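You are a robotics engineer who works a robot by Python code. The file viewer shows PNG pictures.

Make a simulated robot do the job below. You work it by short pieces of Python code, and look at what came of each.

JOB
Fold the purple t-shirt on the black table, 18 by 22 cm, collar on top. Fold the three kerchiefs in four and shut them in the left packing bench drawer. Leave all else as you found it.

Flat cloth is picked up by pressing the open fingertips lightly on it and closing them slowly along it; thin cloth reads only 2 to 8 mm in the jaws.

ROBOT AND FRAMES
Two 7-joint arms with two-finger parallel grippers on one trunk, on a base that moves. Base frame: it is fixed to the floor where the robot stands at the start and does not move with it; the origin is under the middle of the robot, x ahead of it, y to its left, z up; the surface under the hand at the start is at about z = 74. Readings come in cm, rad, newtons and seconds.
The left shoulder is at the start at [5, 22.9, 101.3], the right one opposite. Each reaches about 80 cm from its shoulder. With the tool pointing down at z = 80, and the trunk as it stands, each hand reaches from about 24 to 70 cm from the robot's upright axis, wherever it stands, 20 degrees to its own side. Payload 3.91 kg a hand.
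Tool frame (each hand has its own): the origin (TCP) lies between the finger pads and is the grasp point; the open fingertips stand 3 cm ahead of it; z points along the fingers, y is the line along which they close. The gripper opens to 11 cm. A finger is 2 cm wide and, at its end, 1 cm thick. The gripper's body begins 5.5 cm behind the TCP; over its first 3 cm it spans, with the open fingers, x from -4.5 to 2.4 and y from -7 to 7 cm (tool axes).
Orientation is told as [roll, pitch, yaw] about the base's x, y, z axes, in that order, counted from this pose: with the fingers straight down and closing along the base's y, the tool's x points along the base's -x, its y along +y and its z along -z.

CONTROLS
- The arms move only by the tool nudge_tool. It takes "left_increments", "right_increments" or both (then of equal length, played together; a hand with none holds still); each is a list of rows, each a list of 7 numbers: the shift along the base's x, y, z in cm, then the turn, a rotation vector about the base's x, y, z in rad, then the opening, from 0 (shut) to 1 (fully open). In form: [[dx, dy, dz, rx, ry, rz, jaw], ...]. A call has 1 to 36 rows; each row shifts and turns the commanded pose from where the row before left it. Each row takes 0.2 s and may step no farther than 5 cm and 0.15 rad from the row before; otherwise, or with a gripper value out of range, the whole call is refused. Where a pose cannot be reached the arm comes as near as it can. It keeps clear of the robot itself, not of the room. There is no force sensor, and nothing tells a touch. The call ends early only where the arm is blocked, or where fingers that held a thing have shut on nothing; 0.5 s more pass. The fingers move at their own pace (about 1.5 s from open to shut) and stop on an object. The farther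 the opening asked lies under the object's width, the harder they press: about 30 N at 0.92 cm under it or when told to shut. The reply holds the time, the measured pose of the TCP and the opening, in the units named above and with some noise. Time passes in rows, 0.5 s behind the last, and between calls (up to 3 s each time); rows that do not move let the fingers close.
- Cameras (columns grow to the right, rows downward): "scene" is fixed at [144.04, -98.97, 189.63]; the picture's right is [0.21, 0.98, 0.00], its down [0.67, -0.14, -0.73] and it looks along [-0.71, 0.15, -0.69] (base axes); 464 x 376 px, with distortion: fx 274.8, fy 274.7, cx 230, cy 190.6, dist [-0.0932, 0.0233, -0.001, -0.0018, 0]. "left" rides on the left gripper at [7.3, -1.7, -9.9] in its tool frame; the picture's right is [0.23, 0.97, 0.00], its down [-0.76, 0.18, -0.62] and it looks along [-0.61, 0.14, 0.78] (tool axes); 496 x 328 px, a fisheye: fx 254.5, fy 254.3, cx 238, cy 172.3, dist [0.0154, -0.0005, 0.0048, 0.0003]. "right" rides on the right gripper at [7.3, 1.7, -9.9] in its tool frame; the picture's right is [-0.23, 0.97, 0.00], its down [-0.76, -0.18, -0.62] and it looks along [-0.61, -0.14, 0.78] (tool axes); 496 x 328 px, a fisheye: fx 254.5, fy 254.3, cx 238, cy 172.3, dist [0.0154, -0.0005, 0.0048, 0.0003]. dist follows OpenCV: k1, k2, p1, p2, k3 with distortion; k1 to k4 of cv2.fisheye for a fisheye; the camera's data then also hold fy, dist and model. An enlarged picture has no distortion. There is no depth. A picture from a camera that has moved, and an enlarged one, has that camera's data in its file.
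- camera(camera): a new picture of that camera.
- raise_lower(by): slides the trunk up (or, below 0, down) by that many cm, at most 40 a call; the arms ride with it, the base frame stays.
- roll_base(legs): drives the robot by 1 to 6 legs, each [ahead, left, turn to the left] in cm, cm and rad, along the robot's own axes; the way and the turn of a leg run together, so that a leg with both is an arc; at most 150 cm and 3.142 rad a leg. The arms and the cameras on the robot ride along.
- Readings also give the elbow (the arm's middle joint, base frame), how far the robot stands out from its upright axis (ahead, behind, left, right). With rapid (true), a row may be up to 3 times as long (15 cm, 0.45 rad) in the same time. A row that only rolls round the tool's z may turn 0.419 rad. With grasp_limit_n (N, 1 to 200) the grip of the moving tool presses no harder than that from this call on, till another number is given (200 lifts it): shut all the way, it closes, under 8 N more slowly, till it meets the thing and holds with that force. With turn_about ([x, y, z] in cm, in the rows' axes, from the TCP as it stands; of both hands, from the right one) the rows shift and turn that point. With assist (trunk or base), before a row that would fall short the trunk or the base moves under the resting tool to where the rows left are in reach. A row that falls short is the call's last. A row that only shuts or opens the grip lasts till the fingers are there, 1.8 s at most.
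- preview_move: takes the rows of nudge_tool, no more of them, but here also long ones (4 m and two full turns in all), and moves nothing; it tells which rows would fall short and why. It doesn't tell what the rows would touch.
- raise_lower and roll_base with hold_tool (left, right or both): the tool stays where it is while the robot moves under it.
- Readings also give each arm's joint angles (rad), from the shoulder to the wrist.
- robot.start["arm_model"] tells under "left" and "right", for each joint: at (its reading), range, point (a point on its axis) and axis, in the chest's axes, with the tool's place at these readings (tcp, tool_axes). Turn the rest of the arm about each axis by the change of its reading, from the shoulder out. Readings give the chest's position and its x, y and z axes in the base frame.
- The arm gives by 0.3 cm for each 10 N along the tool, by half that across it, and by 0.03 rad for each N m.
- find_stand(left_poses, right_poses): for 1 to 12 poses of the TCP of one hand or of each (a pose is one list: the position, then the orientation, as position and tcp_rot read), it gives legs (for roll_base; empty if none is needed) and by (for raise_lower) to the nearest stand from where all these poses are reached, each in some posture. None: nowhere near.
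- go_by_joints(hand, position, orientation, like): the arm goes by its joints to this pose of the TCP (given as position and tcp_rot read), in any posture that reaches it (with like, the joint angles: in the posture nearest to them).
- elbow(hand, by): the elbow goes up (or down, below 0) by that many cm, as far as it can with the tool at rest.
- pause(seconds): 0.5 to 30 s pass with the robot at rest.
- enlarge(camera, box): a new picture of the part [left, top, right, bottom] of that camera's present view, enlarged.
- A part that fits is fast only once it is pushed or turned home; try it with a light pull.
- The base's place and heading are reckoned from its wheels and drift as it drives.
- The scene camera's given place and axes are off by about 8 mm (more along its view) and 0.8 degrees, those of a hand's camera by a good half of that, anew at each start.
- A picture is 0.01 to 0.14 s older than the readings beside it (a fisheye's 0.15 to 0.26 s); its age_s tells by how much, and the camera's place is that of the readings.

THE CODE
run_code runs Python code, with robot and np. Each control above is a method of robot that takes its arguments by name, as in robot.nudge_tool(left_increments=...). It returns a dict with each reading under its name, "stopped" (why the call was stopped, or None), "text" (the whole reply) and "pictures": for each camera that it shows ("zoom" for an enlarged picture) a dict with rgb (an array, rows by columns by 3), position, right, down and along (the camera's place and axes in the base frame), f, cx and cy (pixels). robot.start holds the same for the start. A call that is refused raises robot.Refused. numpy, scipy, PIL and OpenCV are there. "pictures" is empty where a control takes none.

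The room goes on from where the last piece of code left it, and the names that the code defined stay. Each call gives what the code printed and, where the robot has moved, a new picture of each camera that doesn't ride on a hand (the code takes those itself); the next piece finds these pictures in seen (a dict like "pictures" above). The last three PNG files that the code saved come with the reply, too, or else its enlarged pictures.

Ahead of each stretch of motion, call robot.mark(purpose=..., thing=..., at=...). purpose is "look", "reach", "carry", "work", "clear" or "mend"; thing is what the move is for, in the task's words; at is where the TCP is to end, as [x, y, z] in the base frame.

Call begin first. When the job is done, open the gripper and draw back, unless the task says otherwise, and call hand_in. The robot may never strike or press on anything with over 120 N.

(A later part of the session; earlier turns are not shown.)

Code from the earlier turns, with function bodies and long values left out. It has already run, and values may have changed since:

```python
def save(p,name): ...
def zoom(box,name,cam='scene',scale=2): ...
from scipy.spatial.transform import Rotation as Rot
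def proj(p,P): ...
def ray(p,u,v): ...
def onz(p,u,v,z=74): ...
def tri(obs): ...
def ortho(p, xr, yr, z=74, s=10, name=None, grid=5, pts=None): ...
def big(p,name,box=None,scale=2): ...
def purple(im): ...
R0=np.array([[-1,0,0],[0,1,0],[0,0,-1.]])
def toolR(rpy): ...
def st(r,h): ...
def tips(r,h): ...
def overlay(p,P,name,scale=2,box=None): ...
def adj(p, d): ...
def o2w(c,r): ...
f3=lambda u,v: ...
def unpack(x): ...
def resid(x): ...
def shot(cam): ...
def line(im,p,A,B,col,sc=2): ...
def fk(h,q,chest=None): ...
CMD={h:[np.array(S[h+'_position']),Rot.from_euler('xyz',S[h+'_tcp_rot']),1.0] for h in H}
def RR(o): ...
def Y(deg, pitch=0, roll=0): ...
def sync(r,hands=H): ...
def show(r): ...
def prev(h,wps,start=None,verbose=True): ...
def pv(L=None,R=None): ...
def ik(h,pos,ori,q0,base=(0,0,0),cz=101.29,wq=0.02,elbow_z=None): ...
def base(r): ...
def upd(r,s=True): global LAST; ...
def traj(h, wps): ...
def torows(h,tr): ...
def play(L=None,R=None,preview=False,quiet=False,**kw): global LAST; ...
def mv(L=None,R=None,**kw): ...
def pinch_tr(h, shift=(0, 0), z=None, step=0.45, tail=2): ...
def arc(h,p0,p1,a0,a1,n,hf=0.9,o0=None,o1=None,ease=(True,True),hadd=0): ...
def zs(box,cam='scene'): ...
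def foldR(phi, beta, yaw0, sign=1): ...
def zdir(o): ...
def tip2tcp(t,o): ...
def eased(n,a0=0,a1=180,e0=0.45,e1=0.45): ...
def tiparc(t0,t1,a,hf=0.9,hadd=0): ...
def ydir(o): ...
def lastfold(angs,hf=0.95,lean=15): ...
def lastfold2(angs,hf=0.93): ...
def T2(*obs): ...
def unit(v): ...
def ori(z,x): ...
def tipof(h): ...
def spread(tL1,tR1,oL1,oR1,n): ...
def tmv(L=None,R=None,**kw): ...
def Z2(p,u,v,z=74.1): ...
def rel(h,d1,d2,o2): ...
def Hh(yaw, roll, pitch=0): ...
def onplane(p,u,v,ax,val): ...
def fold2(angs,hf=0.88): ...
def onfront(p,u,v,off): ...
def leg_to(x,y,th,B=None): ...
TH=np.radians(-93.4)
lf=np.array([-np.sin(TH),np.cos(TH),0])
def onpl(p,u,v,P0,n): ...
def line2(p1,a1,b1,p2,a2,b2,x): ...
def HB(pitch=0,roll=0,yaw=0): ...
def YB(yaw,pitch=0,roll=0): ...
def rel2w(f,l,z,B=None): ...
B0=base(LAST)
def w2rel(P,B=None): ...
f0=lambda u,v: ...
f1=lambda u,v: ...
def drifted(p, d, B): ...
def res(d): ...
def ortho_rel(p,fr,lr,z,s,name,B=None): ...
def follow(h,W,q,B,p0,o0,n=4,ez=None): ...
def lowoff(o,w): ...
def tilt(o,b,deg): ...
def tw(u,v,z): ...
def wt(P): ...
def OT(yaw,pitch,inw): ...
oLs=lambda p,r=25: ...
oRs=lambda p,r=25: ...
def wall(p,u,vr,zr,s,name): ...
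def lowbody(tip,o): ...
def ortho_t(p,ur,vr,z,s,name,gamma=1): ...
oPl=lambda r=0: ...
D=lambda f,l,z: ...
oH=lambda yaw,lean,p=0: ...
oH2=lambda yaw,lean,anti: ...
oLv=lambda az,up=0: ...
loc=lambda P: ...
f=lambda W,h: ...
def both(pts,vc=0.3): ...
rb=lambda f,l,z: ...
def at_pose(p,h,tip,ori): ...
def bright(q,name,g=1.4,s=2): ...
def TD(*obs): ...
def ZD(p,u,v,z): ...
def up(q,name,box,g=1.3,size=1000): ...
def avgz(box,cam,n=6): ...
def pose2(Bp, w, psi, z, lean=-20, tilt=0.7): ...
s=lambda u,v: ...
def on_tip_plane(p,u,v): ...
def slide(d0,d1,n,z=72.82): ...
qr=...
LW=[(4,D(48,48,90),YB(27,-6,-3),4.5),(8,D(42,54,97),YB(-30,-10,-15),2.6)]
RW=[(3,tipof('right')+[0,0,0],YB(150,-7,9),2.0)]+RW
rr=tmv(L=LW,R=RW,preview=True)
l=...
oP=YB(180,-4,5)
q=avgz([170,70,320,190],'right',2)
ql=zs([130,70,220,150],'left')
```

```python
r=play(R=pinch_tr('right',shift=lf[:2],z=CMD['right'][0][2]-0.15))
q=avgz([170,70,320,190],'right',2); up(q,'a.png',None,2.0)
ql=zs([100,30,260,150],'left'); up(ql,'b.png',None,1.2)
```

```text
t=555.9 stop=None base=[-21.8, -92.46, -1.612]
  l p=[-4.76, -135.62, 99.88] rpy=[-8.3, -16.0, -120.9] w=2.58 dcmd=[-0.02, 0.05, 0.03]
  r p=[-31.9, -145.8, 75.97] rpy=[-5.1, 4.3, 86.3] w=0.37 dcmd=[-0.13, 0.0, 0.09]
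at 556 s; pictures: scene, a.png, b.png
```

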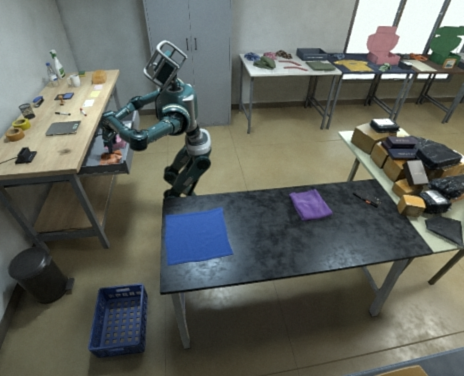

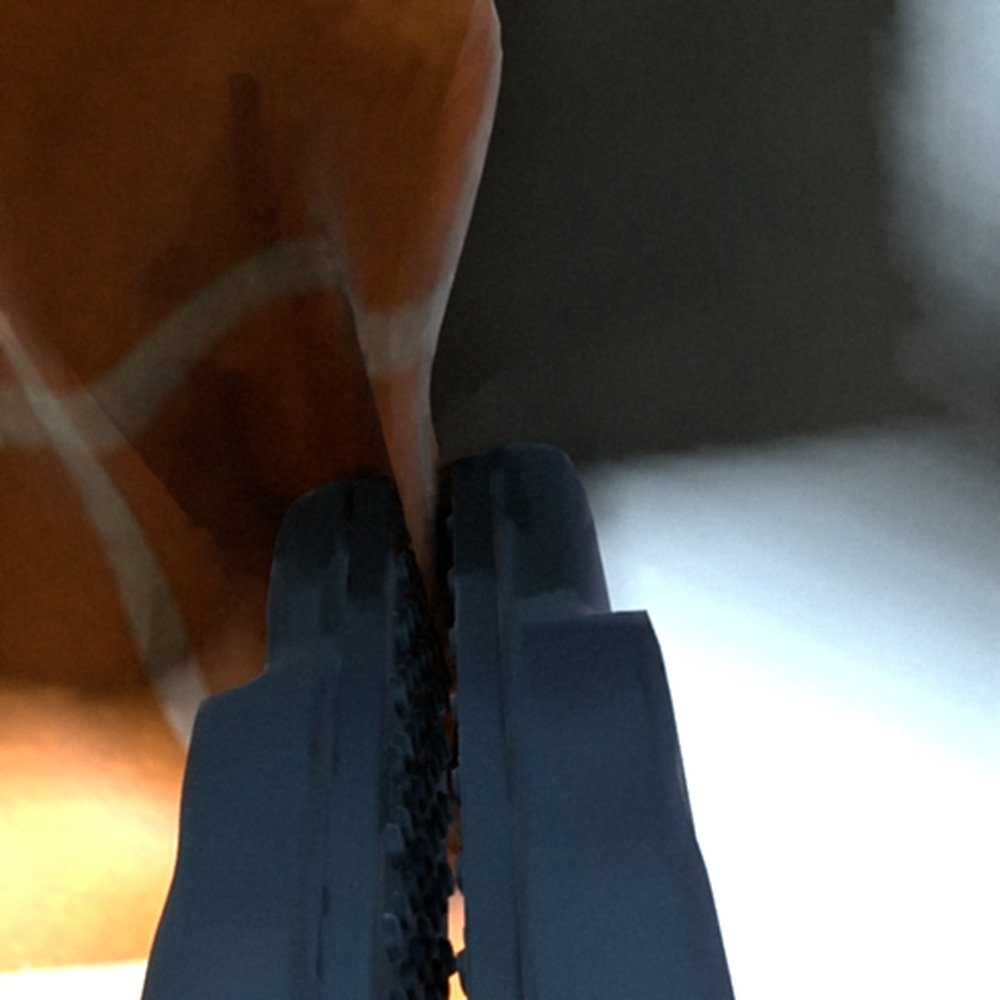

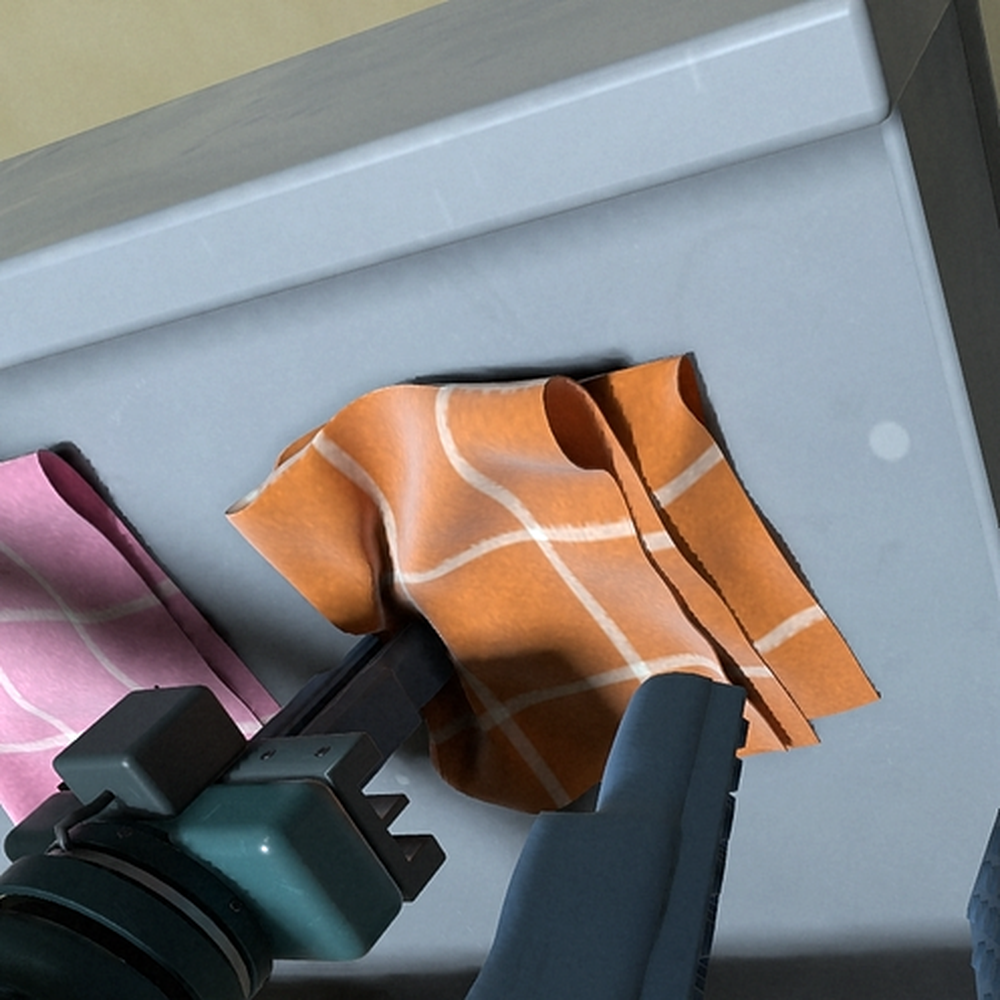

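```python
RW=[(4,D(53.2,31,79),YB(180,-4,15),0),(6,D(52.5,36,92),YB(180,-2,15),0)]
r=tmv(R=RW)
r_=shot('right'); q=zs([170,0,400,230],'right'); bright(q,'a.png',1.2)
l=shot('left'); big(l,'b.png')
qs=zs([88,120,128,170]); bright(qs,'c.png',1.2)
```

```text
t=558.4 stop=None base=[-21.8, -92.46, -1.612]
  l p=[-4.77, -135.65, 99.88] rpy=[-8.3, -16.0, -121.0] w=2.58 dcmd=[-0.03, 0.02, 0.03]
  r p=[-24.99, -145.42, 94.84] rpy=[-15.2, 1.9, 86.0] w=0.35 dcmd=[-0.09, -0.01, -0.06]
at 560 s; pictures: scene, a.png, b.png, c.png
```

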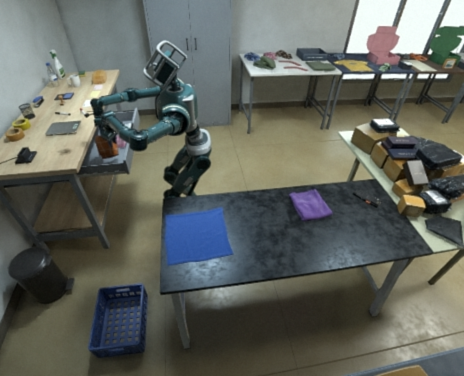

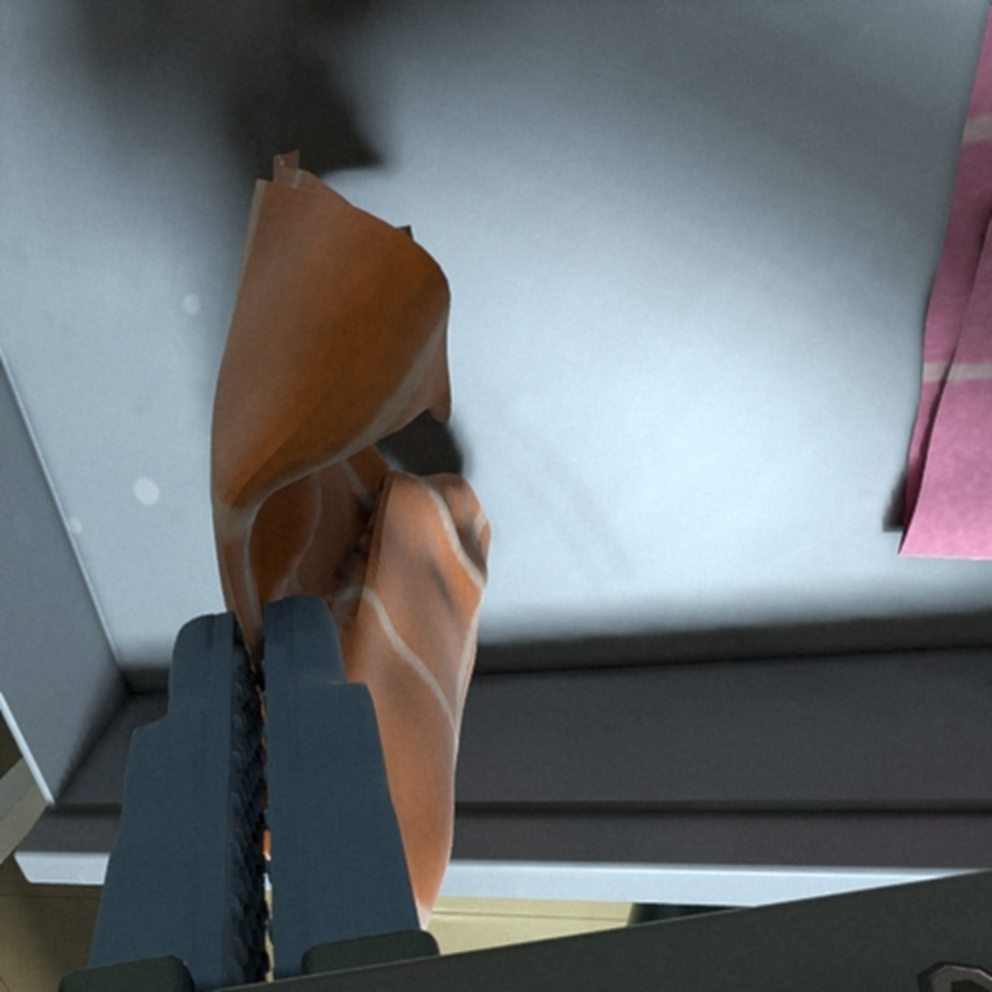

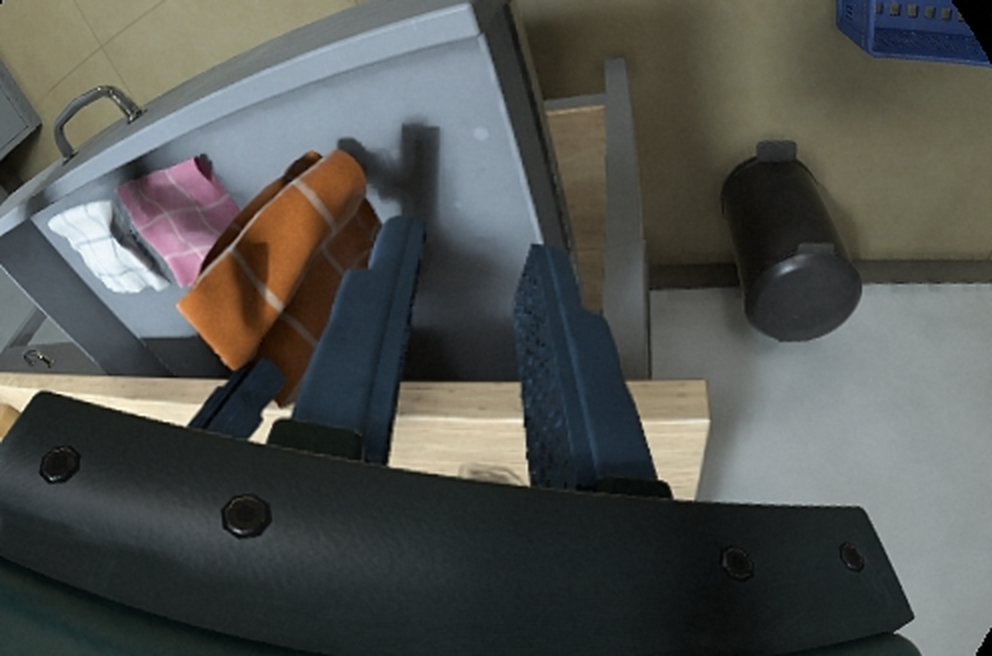

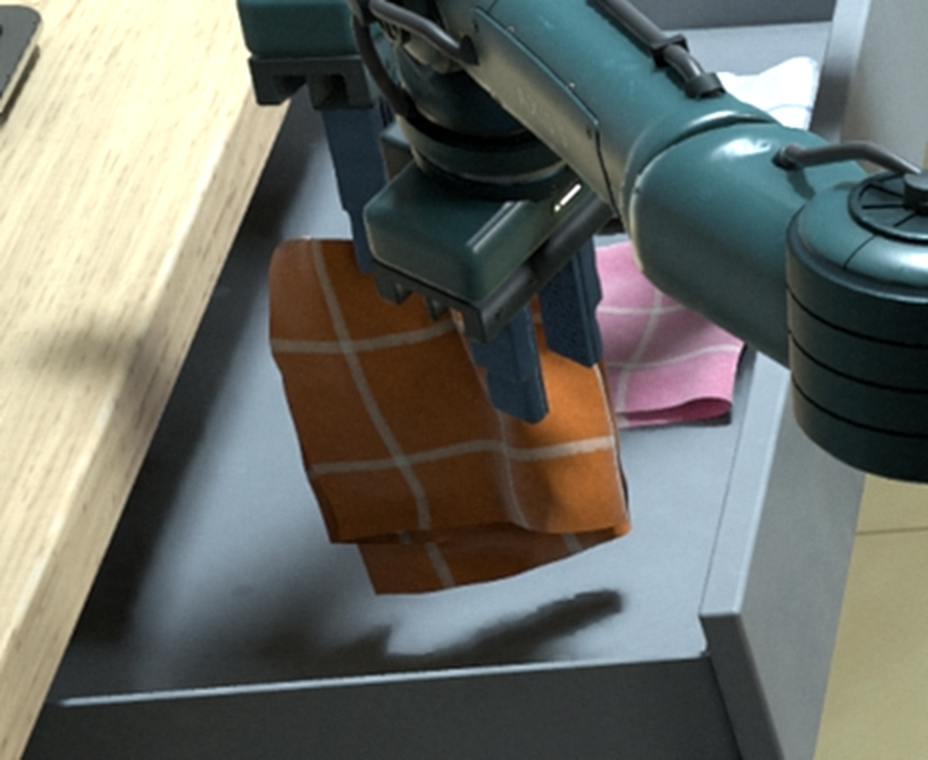

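```python
RW=[(11,D(53.5,36,93),YB(90,0,8),0),(11,D(55,39,92),YB(0,0,15),0)]
rr=tmv(R=RW,preview=True)
if 'short' not in rr['text']:
    r=tmv(R=RW)
    r_=shot('right'); q=zs([130,0,400,250],'right'); bright(q,'a.png',1.2)
    l=shot('left'); big(l,'b.png')
    qs=zs([84,120,124,170]); bright(qs,'c.png',1.4)
```

```text
preview: every row is in reach
right 22 rows; max step 0.38 cm 0.143 rad
t=565.1 stop=None base=[-21.8, -92.46, -1.612]
  l p=[-4.76, -135.65, 99.87] rpy=[-8.3, -16.0, -120.9] w=2.58 dcmd=[-0.02, 0.02, 0.02]
  r p=[-22.09, -148.16, 94.84] rpy=[14.8, -0.1, -93.1] w=0.32 dcmd=[-0.03, 0.03, -0.06]
at 567 s; pictures: scene, a.png, b.png, c.png
```

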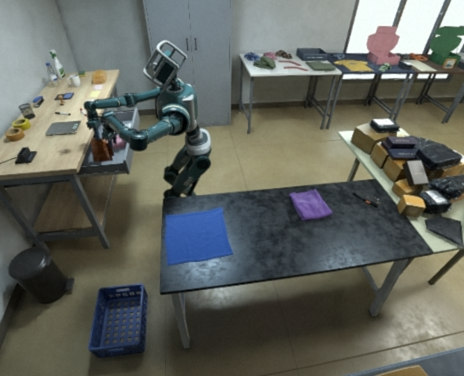

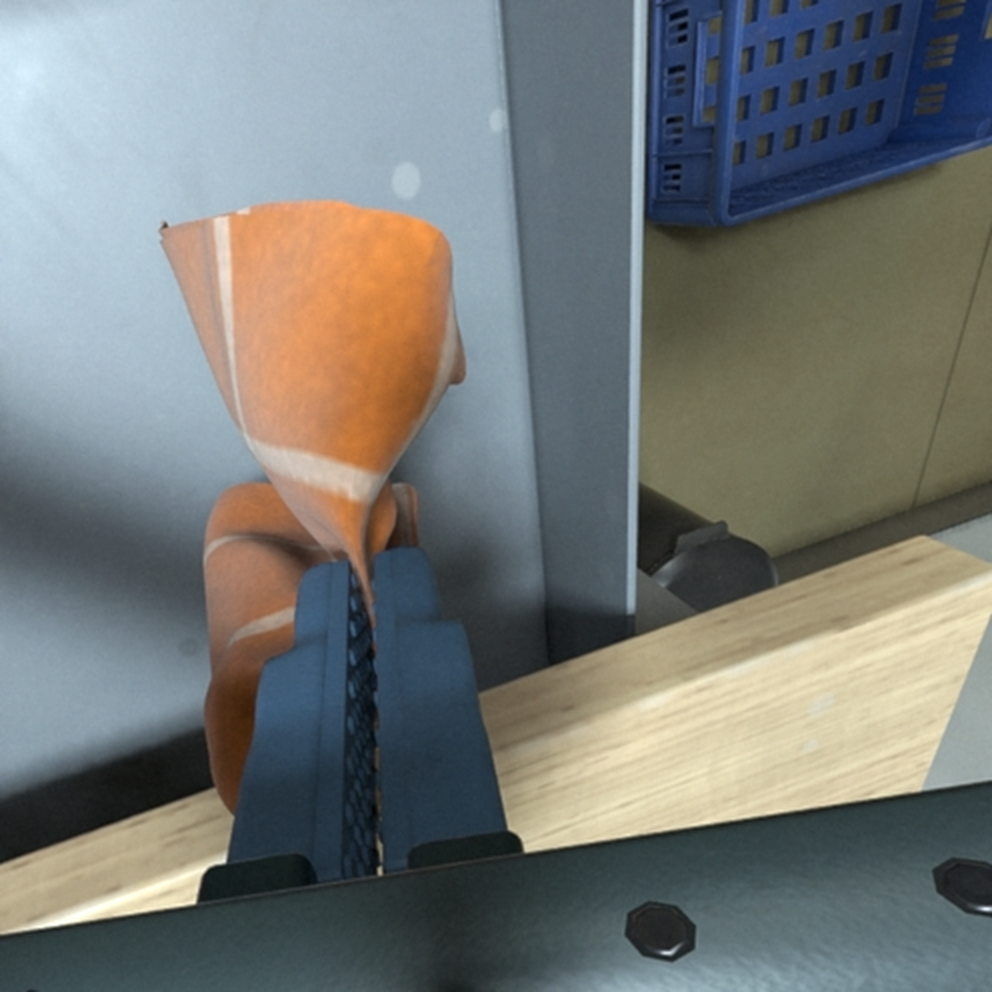

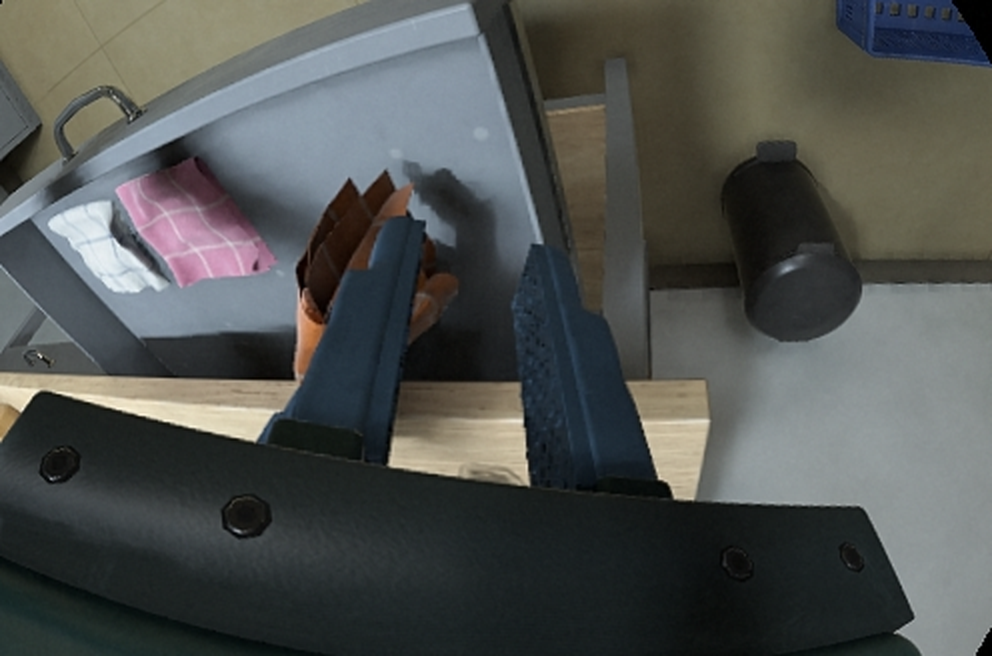

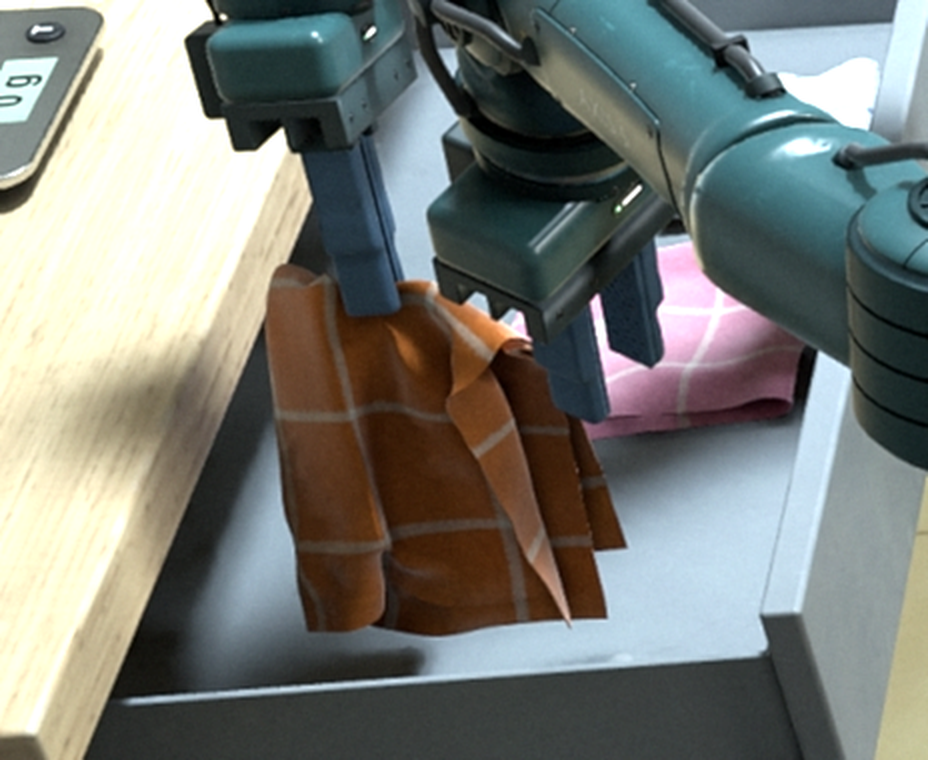

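```python
ql=zs([130,70,250,200],'left'); bright(ql,'a.png',1.6)
for name,(u,v) in dict(L1corner=(163,230),bulge=(215,510),bulge2=(255,485),L4=(410,487)).items():
    print(name,[ZD(q,u,v,z).tolist() for z in (76.5,78)])
ortho_rel(r_,(42,66),(28,52),77,35,'b.png',B0)
ortho_rel(l,(42,70),(24,52),72.9,30,'c.png',B0)
```

```text
L1corner [[48.75, 37.46, 76.5], [48.71, 37.45, 78.0]]
bulge [[57.87, 35.75, 76.5], [57.33, 35.84, 78.0]]
bulge2 [[57.42, 37.58, 76.5], [56.9, 37.57, 78.0]]
L4 [[59.52, 43.72, 76.5], [58.88, 43.37, 78.0]]
at 567 s; pictures: a.png, b.png, c.png
```

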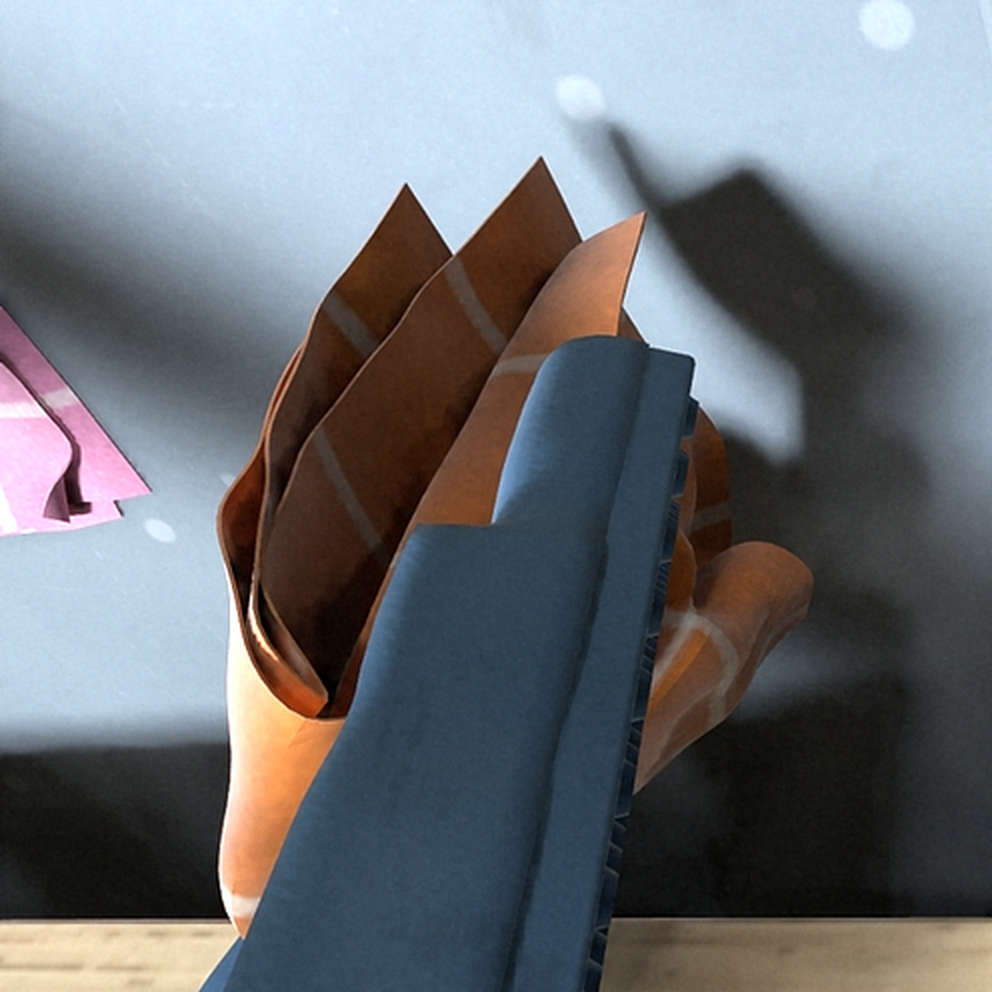

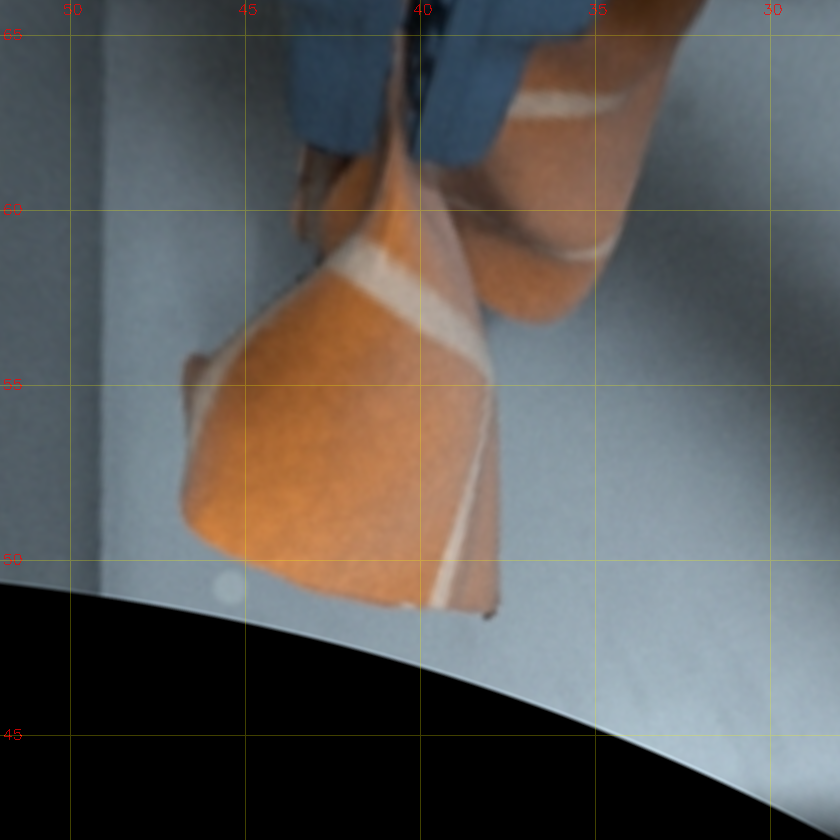

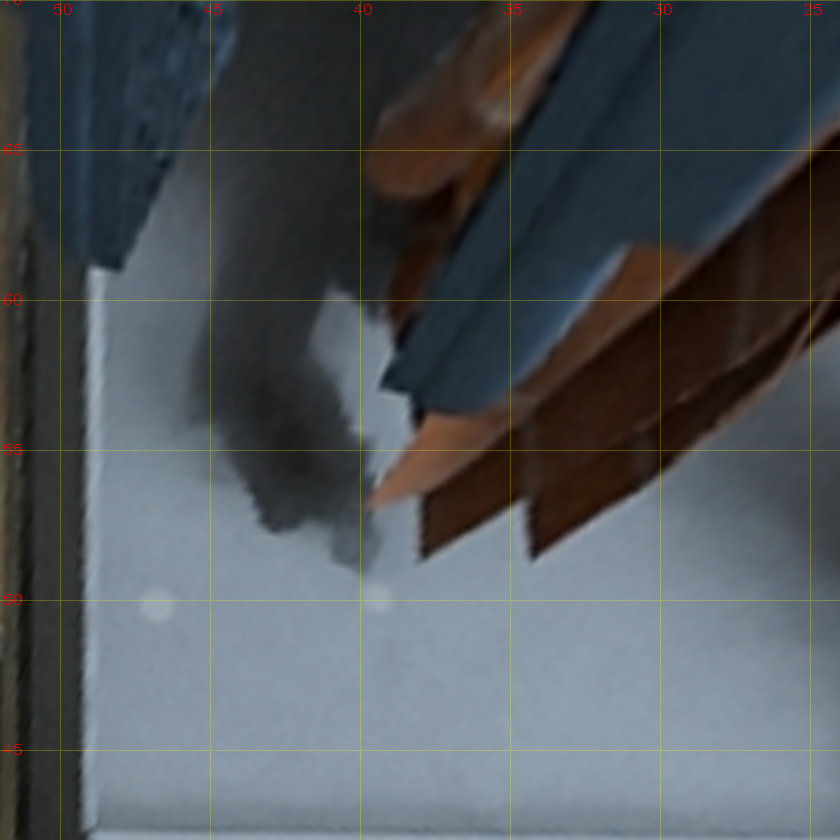

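```python
RW=[(4,D(56.8,44.3,89.5),YB(0,0,18),0),(3,D(57.3,43.5,85.5),YB(0,0,26),0),(4,D(56.8,39.5,81.5),YB(0,0,40),0),(4,D(55.4,33.5,77.6),YB(0,0,50),0),(5,D(54,27.2,74.9),YB(0,0,50),0)]
rr=tmv(R=RW,preview=True)
if 'short' not in rr['text']:
    r=tmv(R=RW)
    r_=shot('right'); bright(r_,'a.png',1.1)
    l=shot('left'); ql=zs([100,30,260,160],'left'); big(ql,'b.png')
    qs=zs([96,140,128,170]); bright(qs,'c.png',1.2)
```

```text
preview: every row is in reach
right 20 rows; max step 2.07 cm 0.061 rad
t=571.2 stop=None base=[-21.8, -92.46, -1.612]
  l p=[-4.76, -135.64, 99.87] rpy=[-8.3, -16.0, -120.9] w=2.58 dcmd=[-0.02, 0.03, 0.02]
  r p=[-35.4, -146.39, 76.76] rpy=[50.0, -0.1, -93.4] w=0.32 dcmd=[-0.11, 0.01, -0.07]
at 571 s; pictures: scene, a.png, b.png, c.png
```

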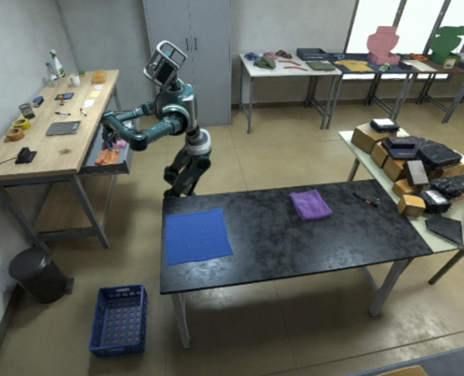

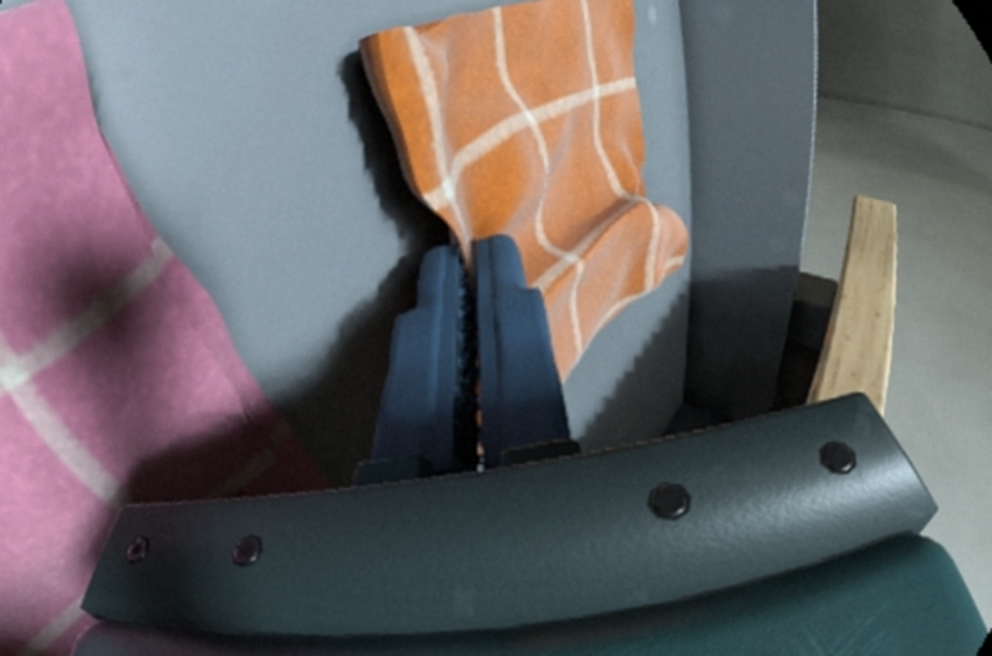

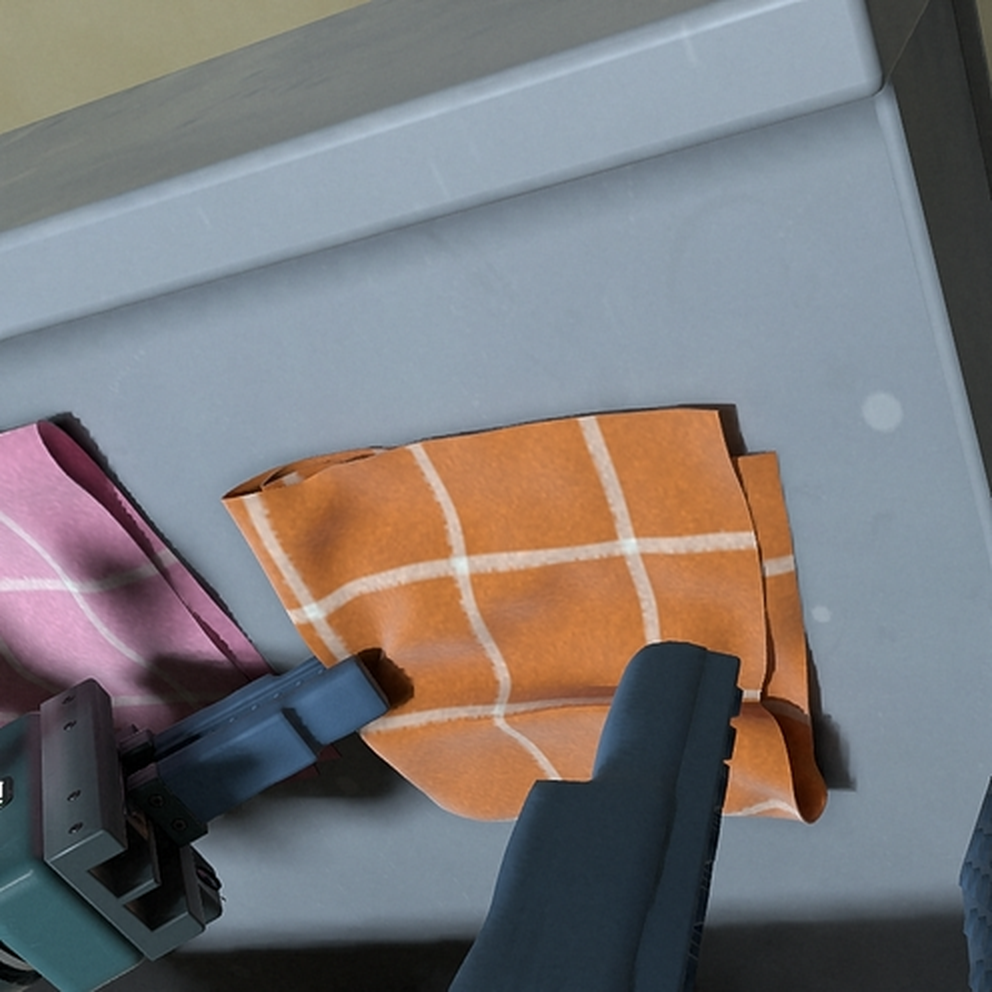

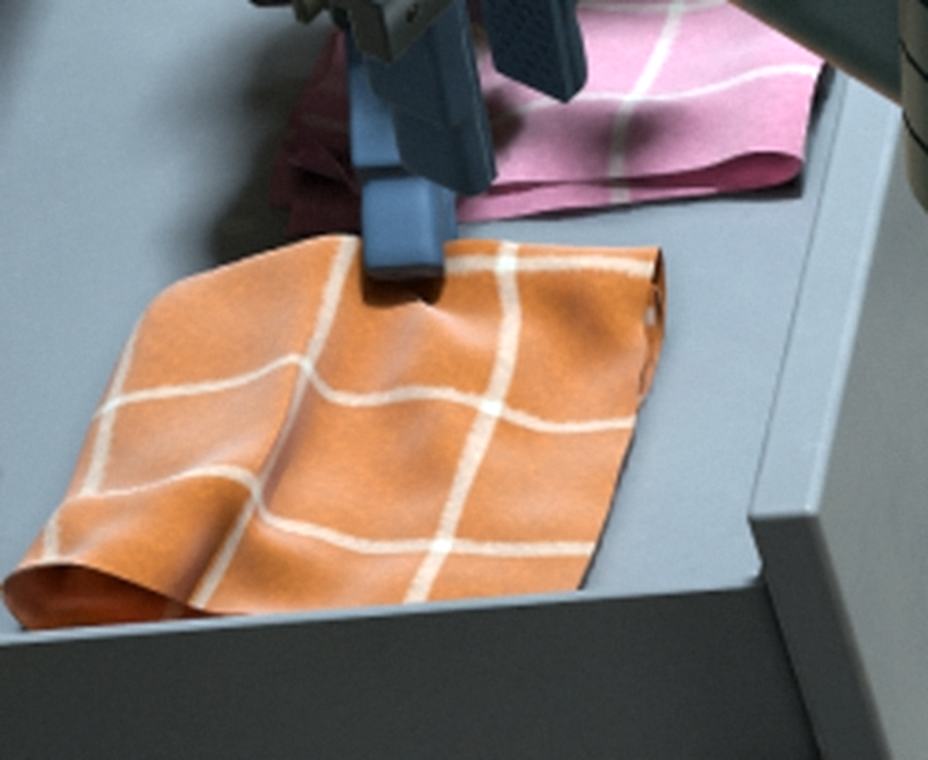

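```python
qa=avgz([195,70,250,150],'left',4); up(qa,'a.png',None,1.4)
ortho_rel(l,(42,66),(20,50),73.3,32,'b.png',B0)
qc=avgz([96,150,124,170],'scene',6); up(qc,'c.png',None,1.2)
for k,(u,v,z) in {'L4 corner':(718,408,73.6),'L3 corner':(777,453,73.2),'spine loop':(810,822,75),'ridge near':(222,497,75.5)}.items(): print(k,ZD(ql,u,v,z))
```

```text
L4 corner [48.56 42.5  73.6 ]
L3 corner [50.35 43.53 73.2 ]
spine loop [63.16 40.45 75.  ]
ridge near [47.23 26.58 75.5 ]
at 571 s; pictures: a.png, b.png, c.png
```

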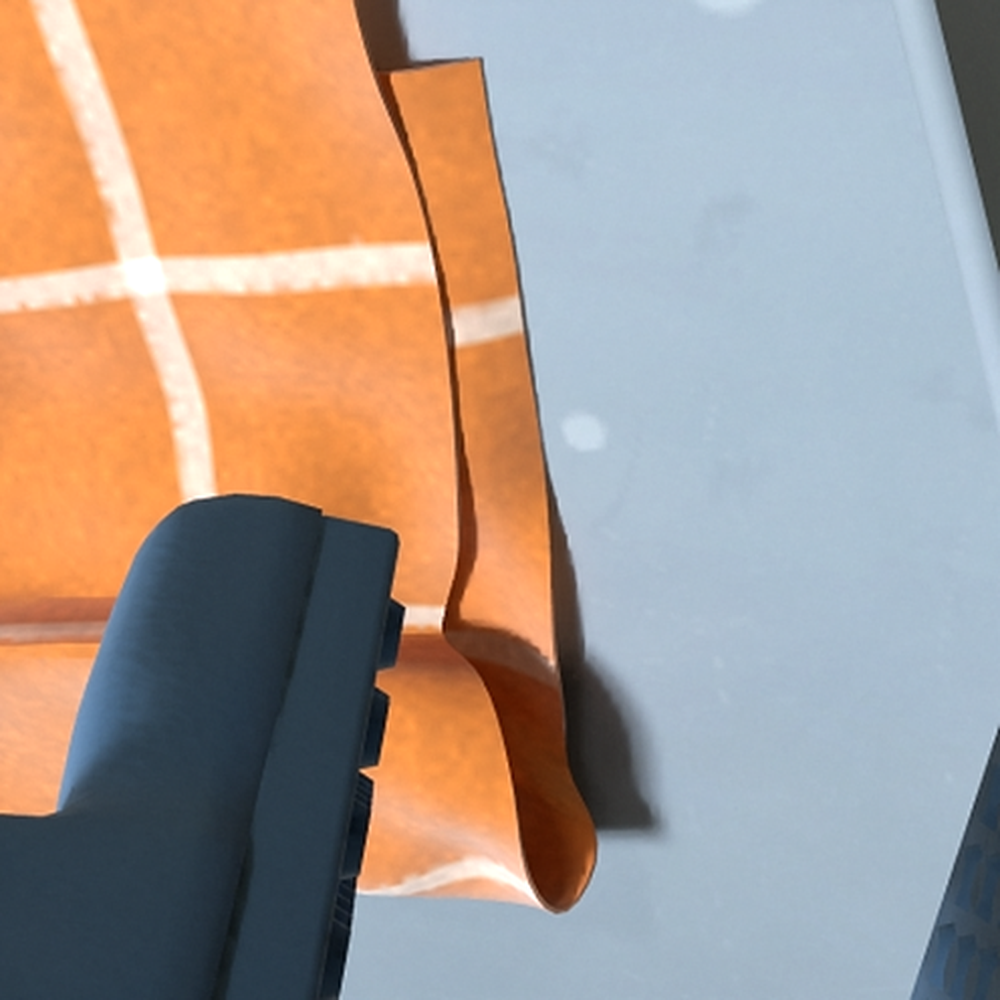

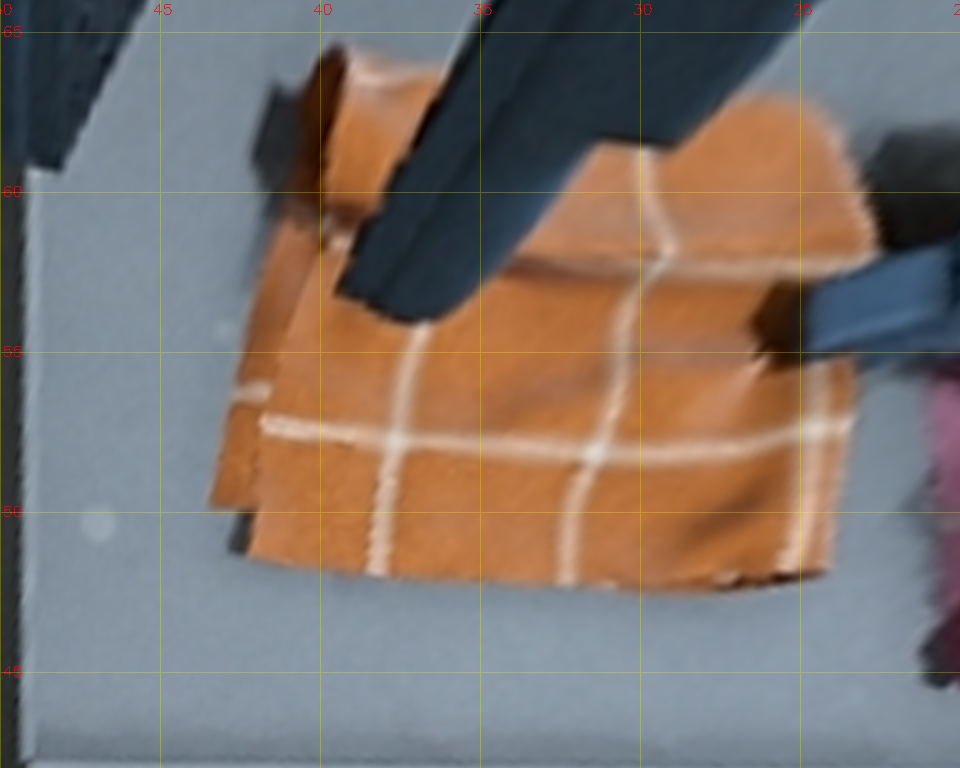

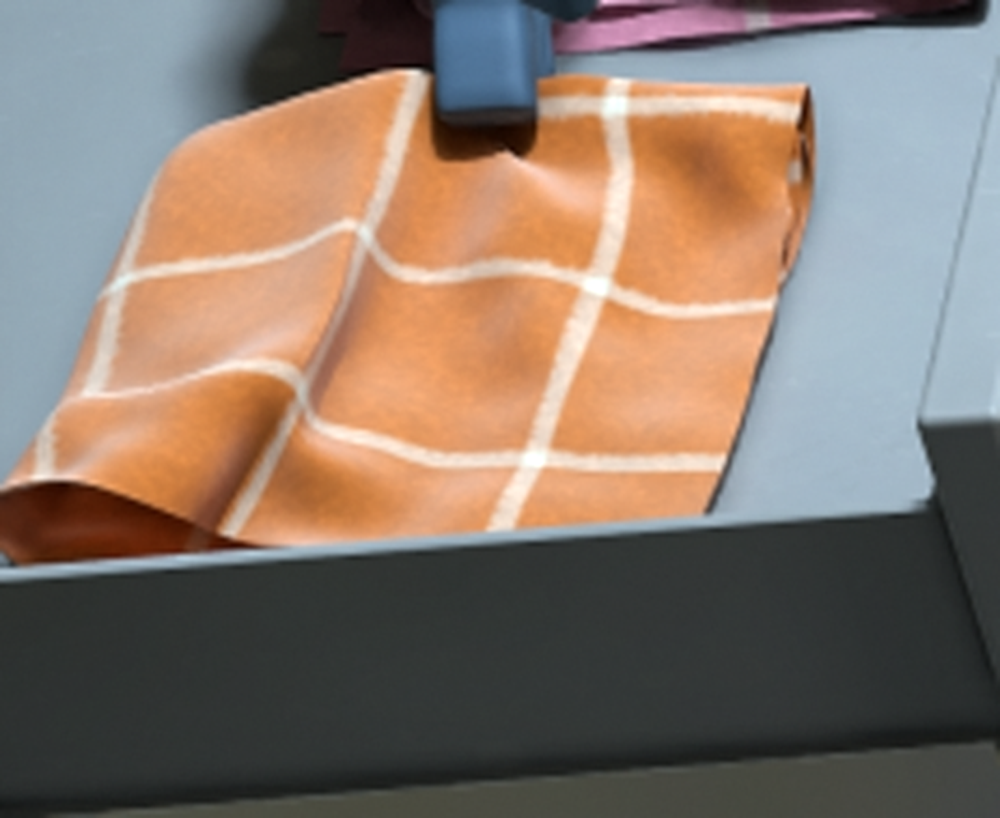

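```python
REL=[(2,D(54,27.2,74.9),YB(0,0,50),1.6),(4,D(54,24,76.8),YB(0,0,48),1.6),(4,D(52,18,86),YB(0,-3,30),1.6),(4,D(47,12,94),YB(15,-8,20),1.6)]
oL=YB(-11,0,0)
LW=[(6,tipof('left')+0.0,CMD['left'][1],2.6),(5,D(50,45,88),YB(-18,-4,-5),3.2),(5,D(54.3,41.8,78),oL,3.2)]
rr=tmv(L=LW,R=REL,preview=True)
if 'short' not in rr['text']:
    robot.mark(purpose='mend',thing='orange kerchief',at=[float(v) for v in tip2tcp(D(54.3,41.8,73),oL)])
    r=tmv(L=LW,R=REL)
    l=shot('left'); big(l,'a.png')
    r_=shot('right'); qr=zs([250,30,430,190],'right'); big(qr,'c.png')
    ortho_rel(l,(44,66),(22,50),73.3,34,'b.png',B0)
```

```text
preview: every row is in reach
left 16 rows; max step 4.01 cm 0.055 rad
right 16 rows; max step 3.41 cm 0.085 rad
t=575.2 stop=None base=[-21.8, -92.46, -1.612]
  l p=[-18.4, -147.58, 80.99] rpy=[-0.1, 0.0, -104.3] w=3.17 dcmd=[0.04, 0.12, -0.01]
  r p=[-48.83, -138.14, 96.75] rpy=[17.7, -12.5, -81.9] w=1.61 dcmd=[-0.08, 0.03, -0.04]
at 575 s; pictures: scene, a.png, c.png, b.png
```

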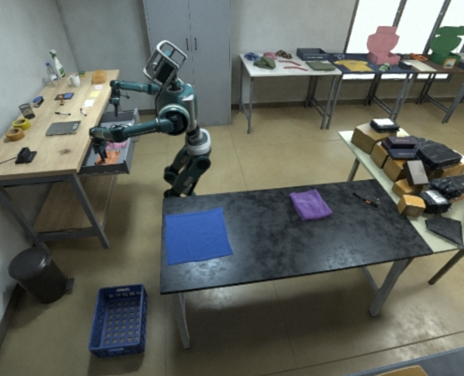

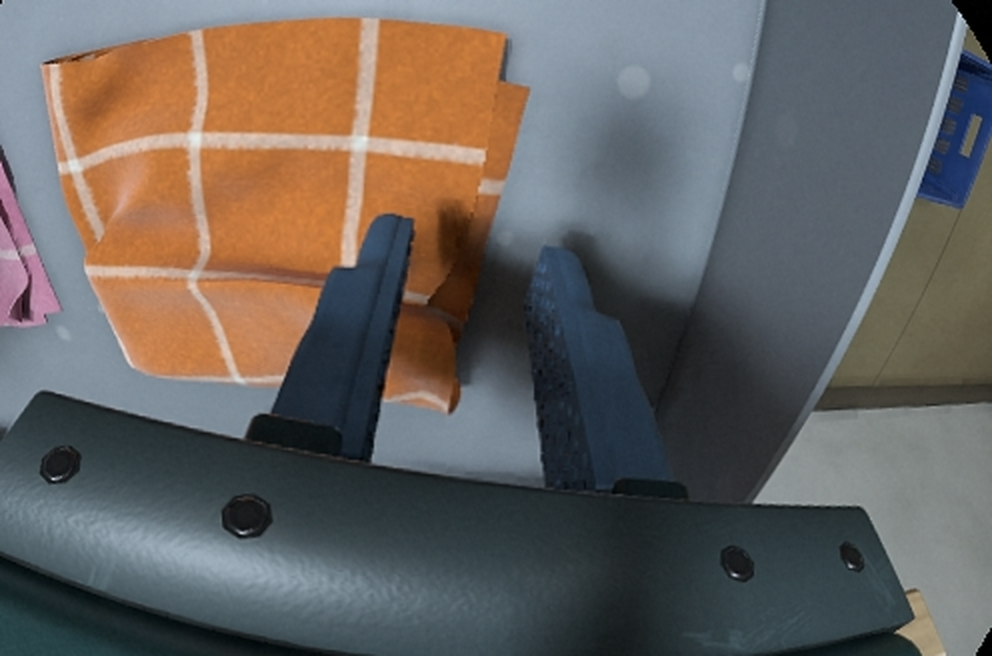

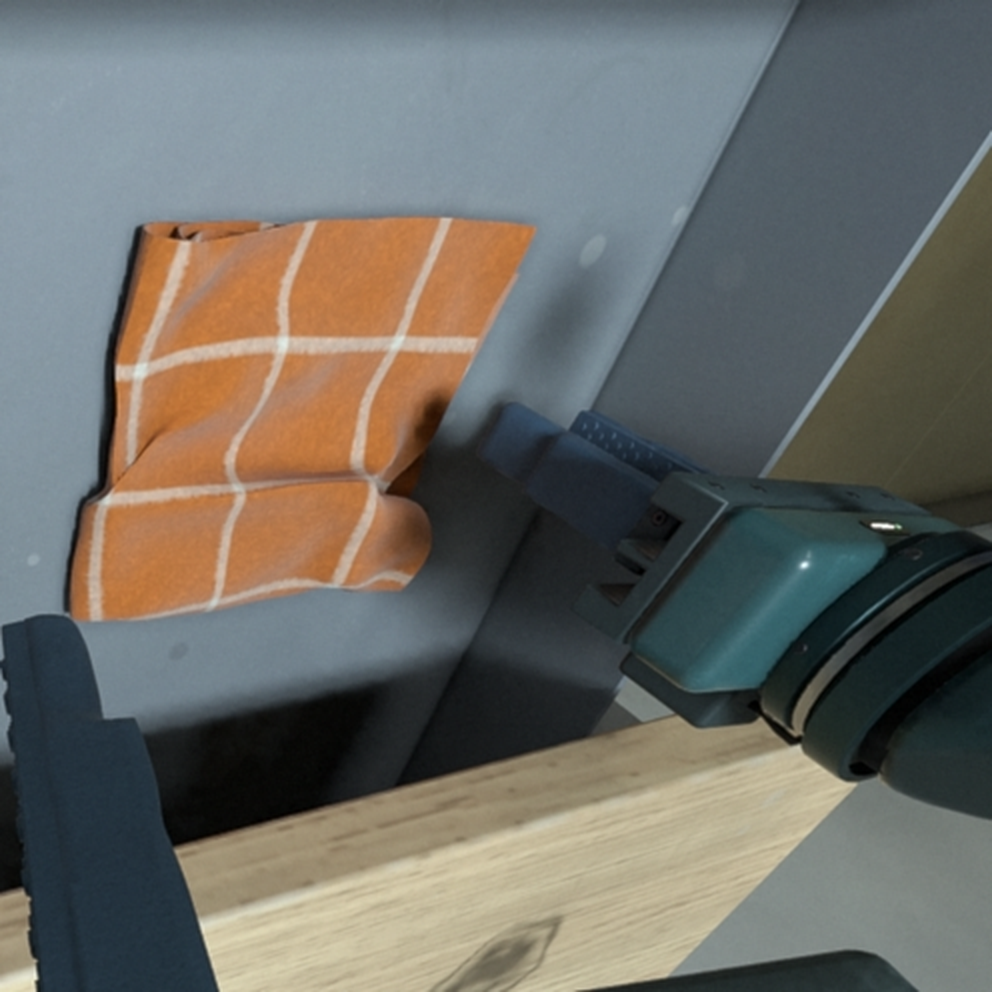

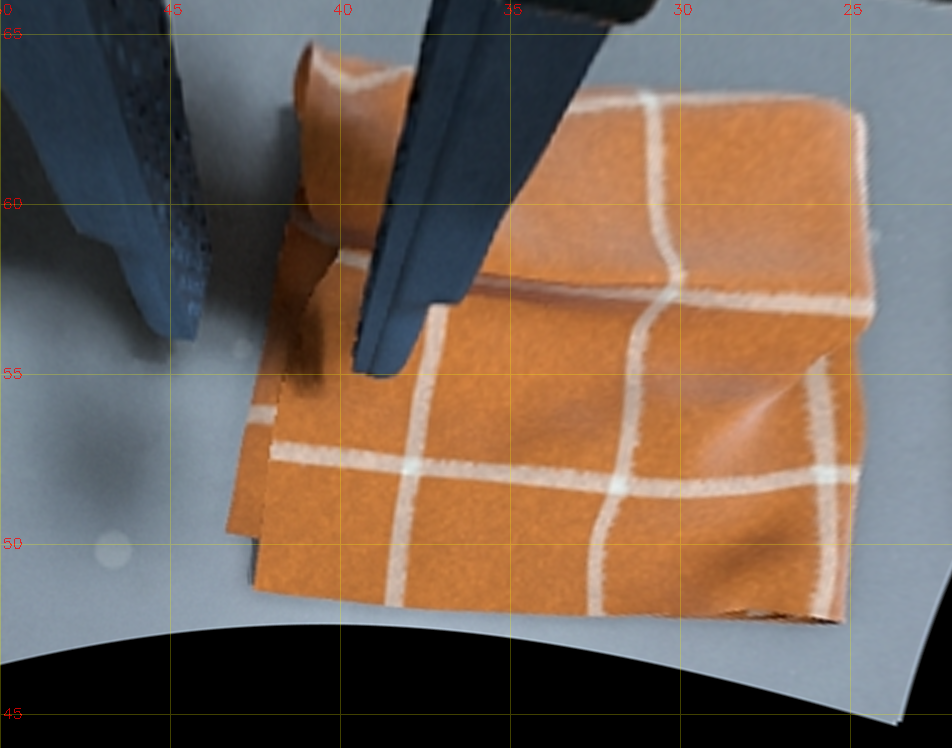

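```python
oL=Rot.from_euler('z',TH+np.radians(-11))*Rot.from_euler('x',-2,degrees=True)
r=tmv(L=[(5,D(54.2,42.05,72.95),oL,2.8)])
yv=(oL.as_matrix()@R0)[:,1]
r=play(L=pinch_tr('left',shift=-yv[:2]))
l=shot('left'); big(l,'a.png')
q=avgz([170,70,320,190],'left',2); up(q,'b.png',None,1.6)
qr=zs([250,30,430,190],'right'); big(qr,'c.png')
```

```text
t=576.7 stop=None base=[-21.8, -92.46, -1.612]
  l p=[-18.06, -147.63, 75.96] rpy=[-2.1, 0.0, -104.4] w=2.88 dcmd=[0.03, 0.01, 0.01]
  r p=[-48.84, -138.14, 96.75] rpy=[17.8, -12.5, -81.9] w=1.61 dcmd=[-0.09, 0.03, -0.04]
t=578.1 stop=None base=[-21.8, -92.46, -1.612]
  l p=[-19.26, -147.31, 76.14] rpy=[-2.1, -0.2, -104.4] w=0.53 dcmd=[-0.01, 0.04, 0.19]
  r p=[-48.84, -138.12, 96.74] rpy=[17.8, -12.5, -81.9] w=1.61 dcmd=[-0.09, 0.05, -0.05]
at 578 s; pictures: scene, a.png, b.png, c.png
```

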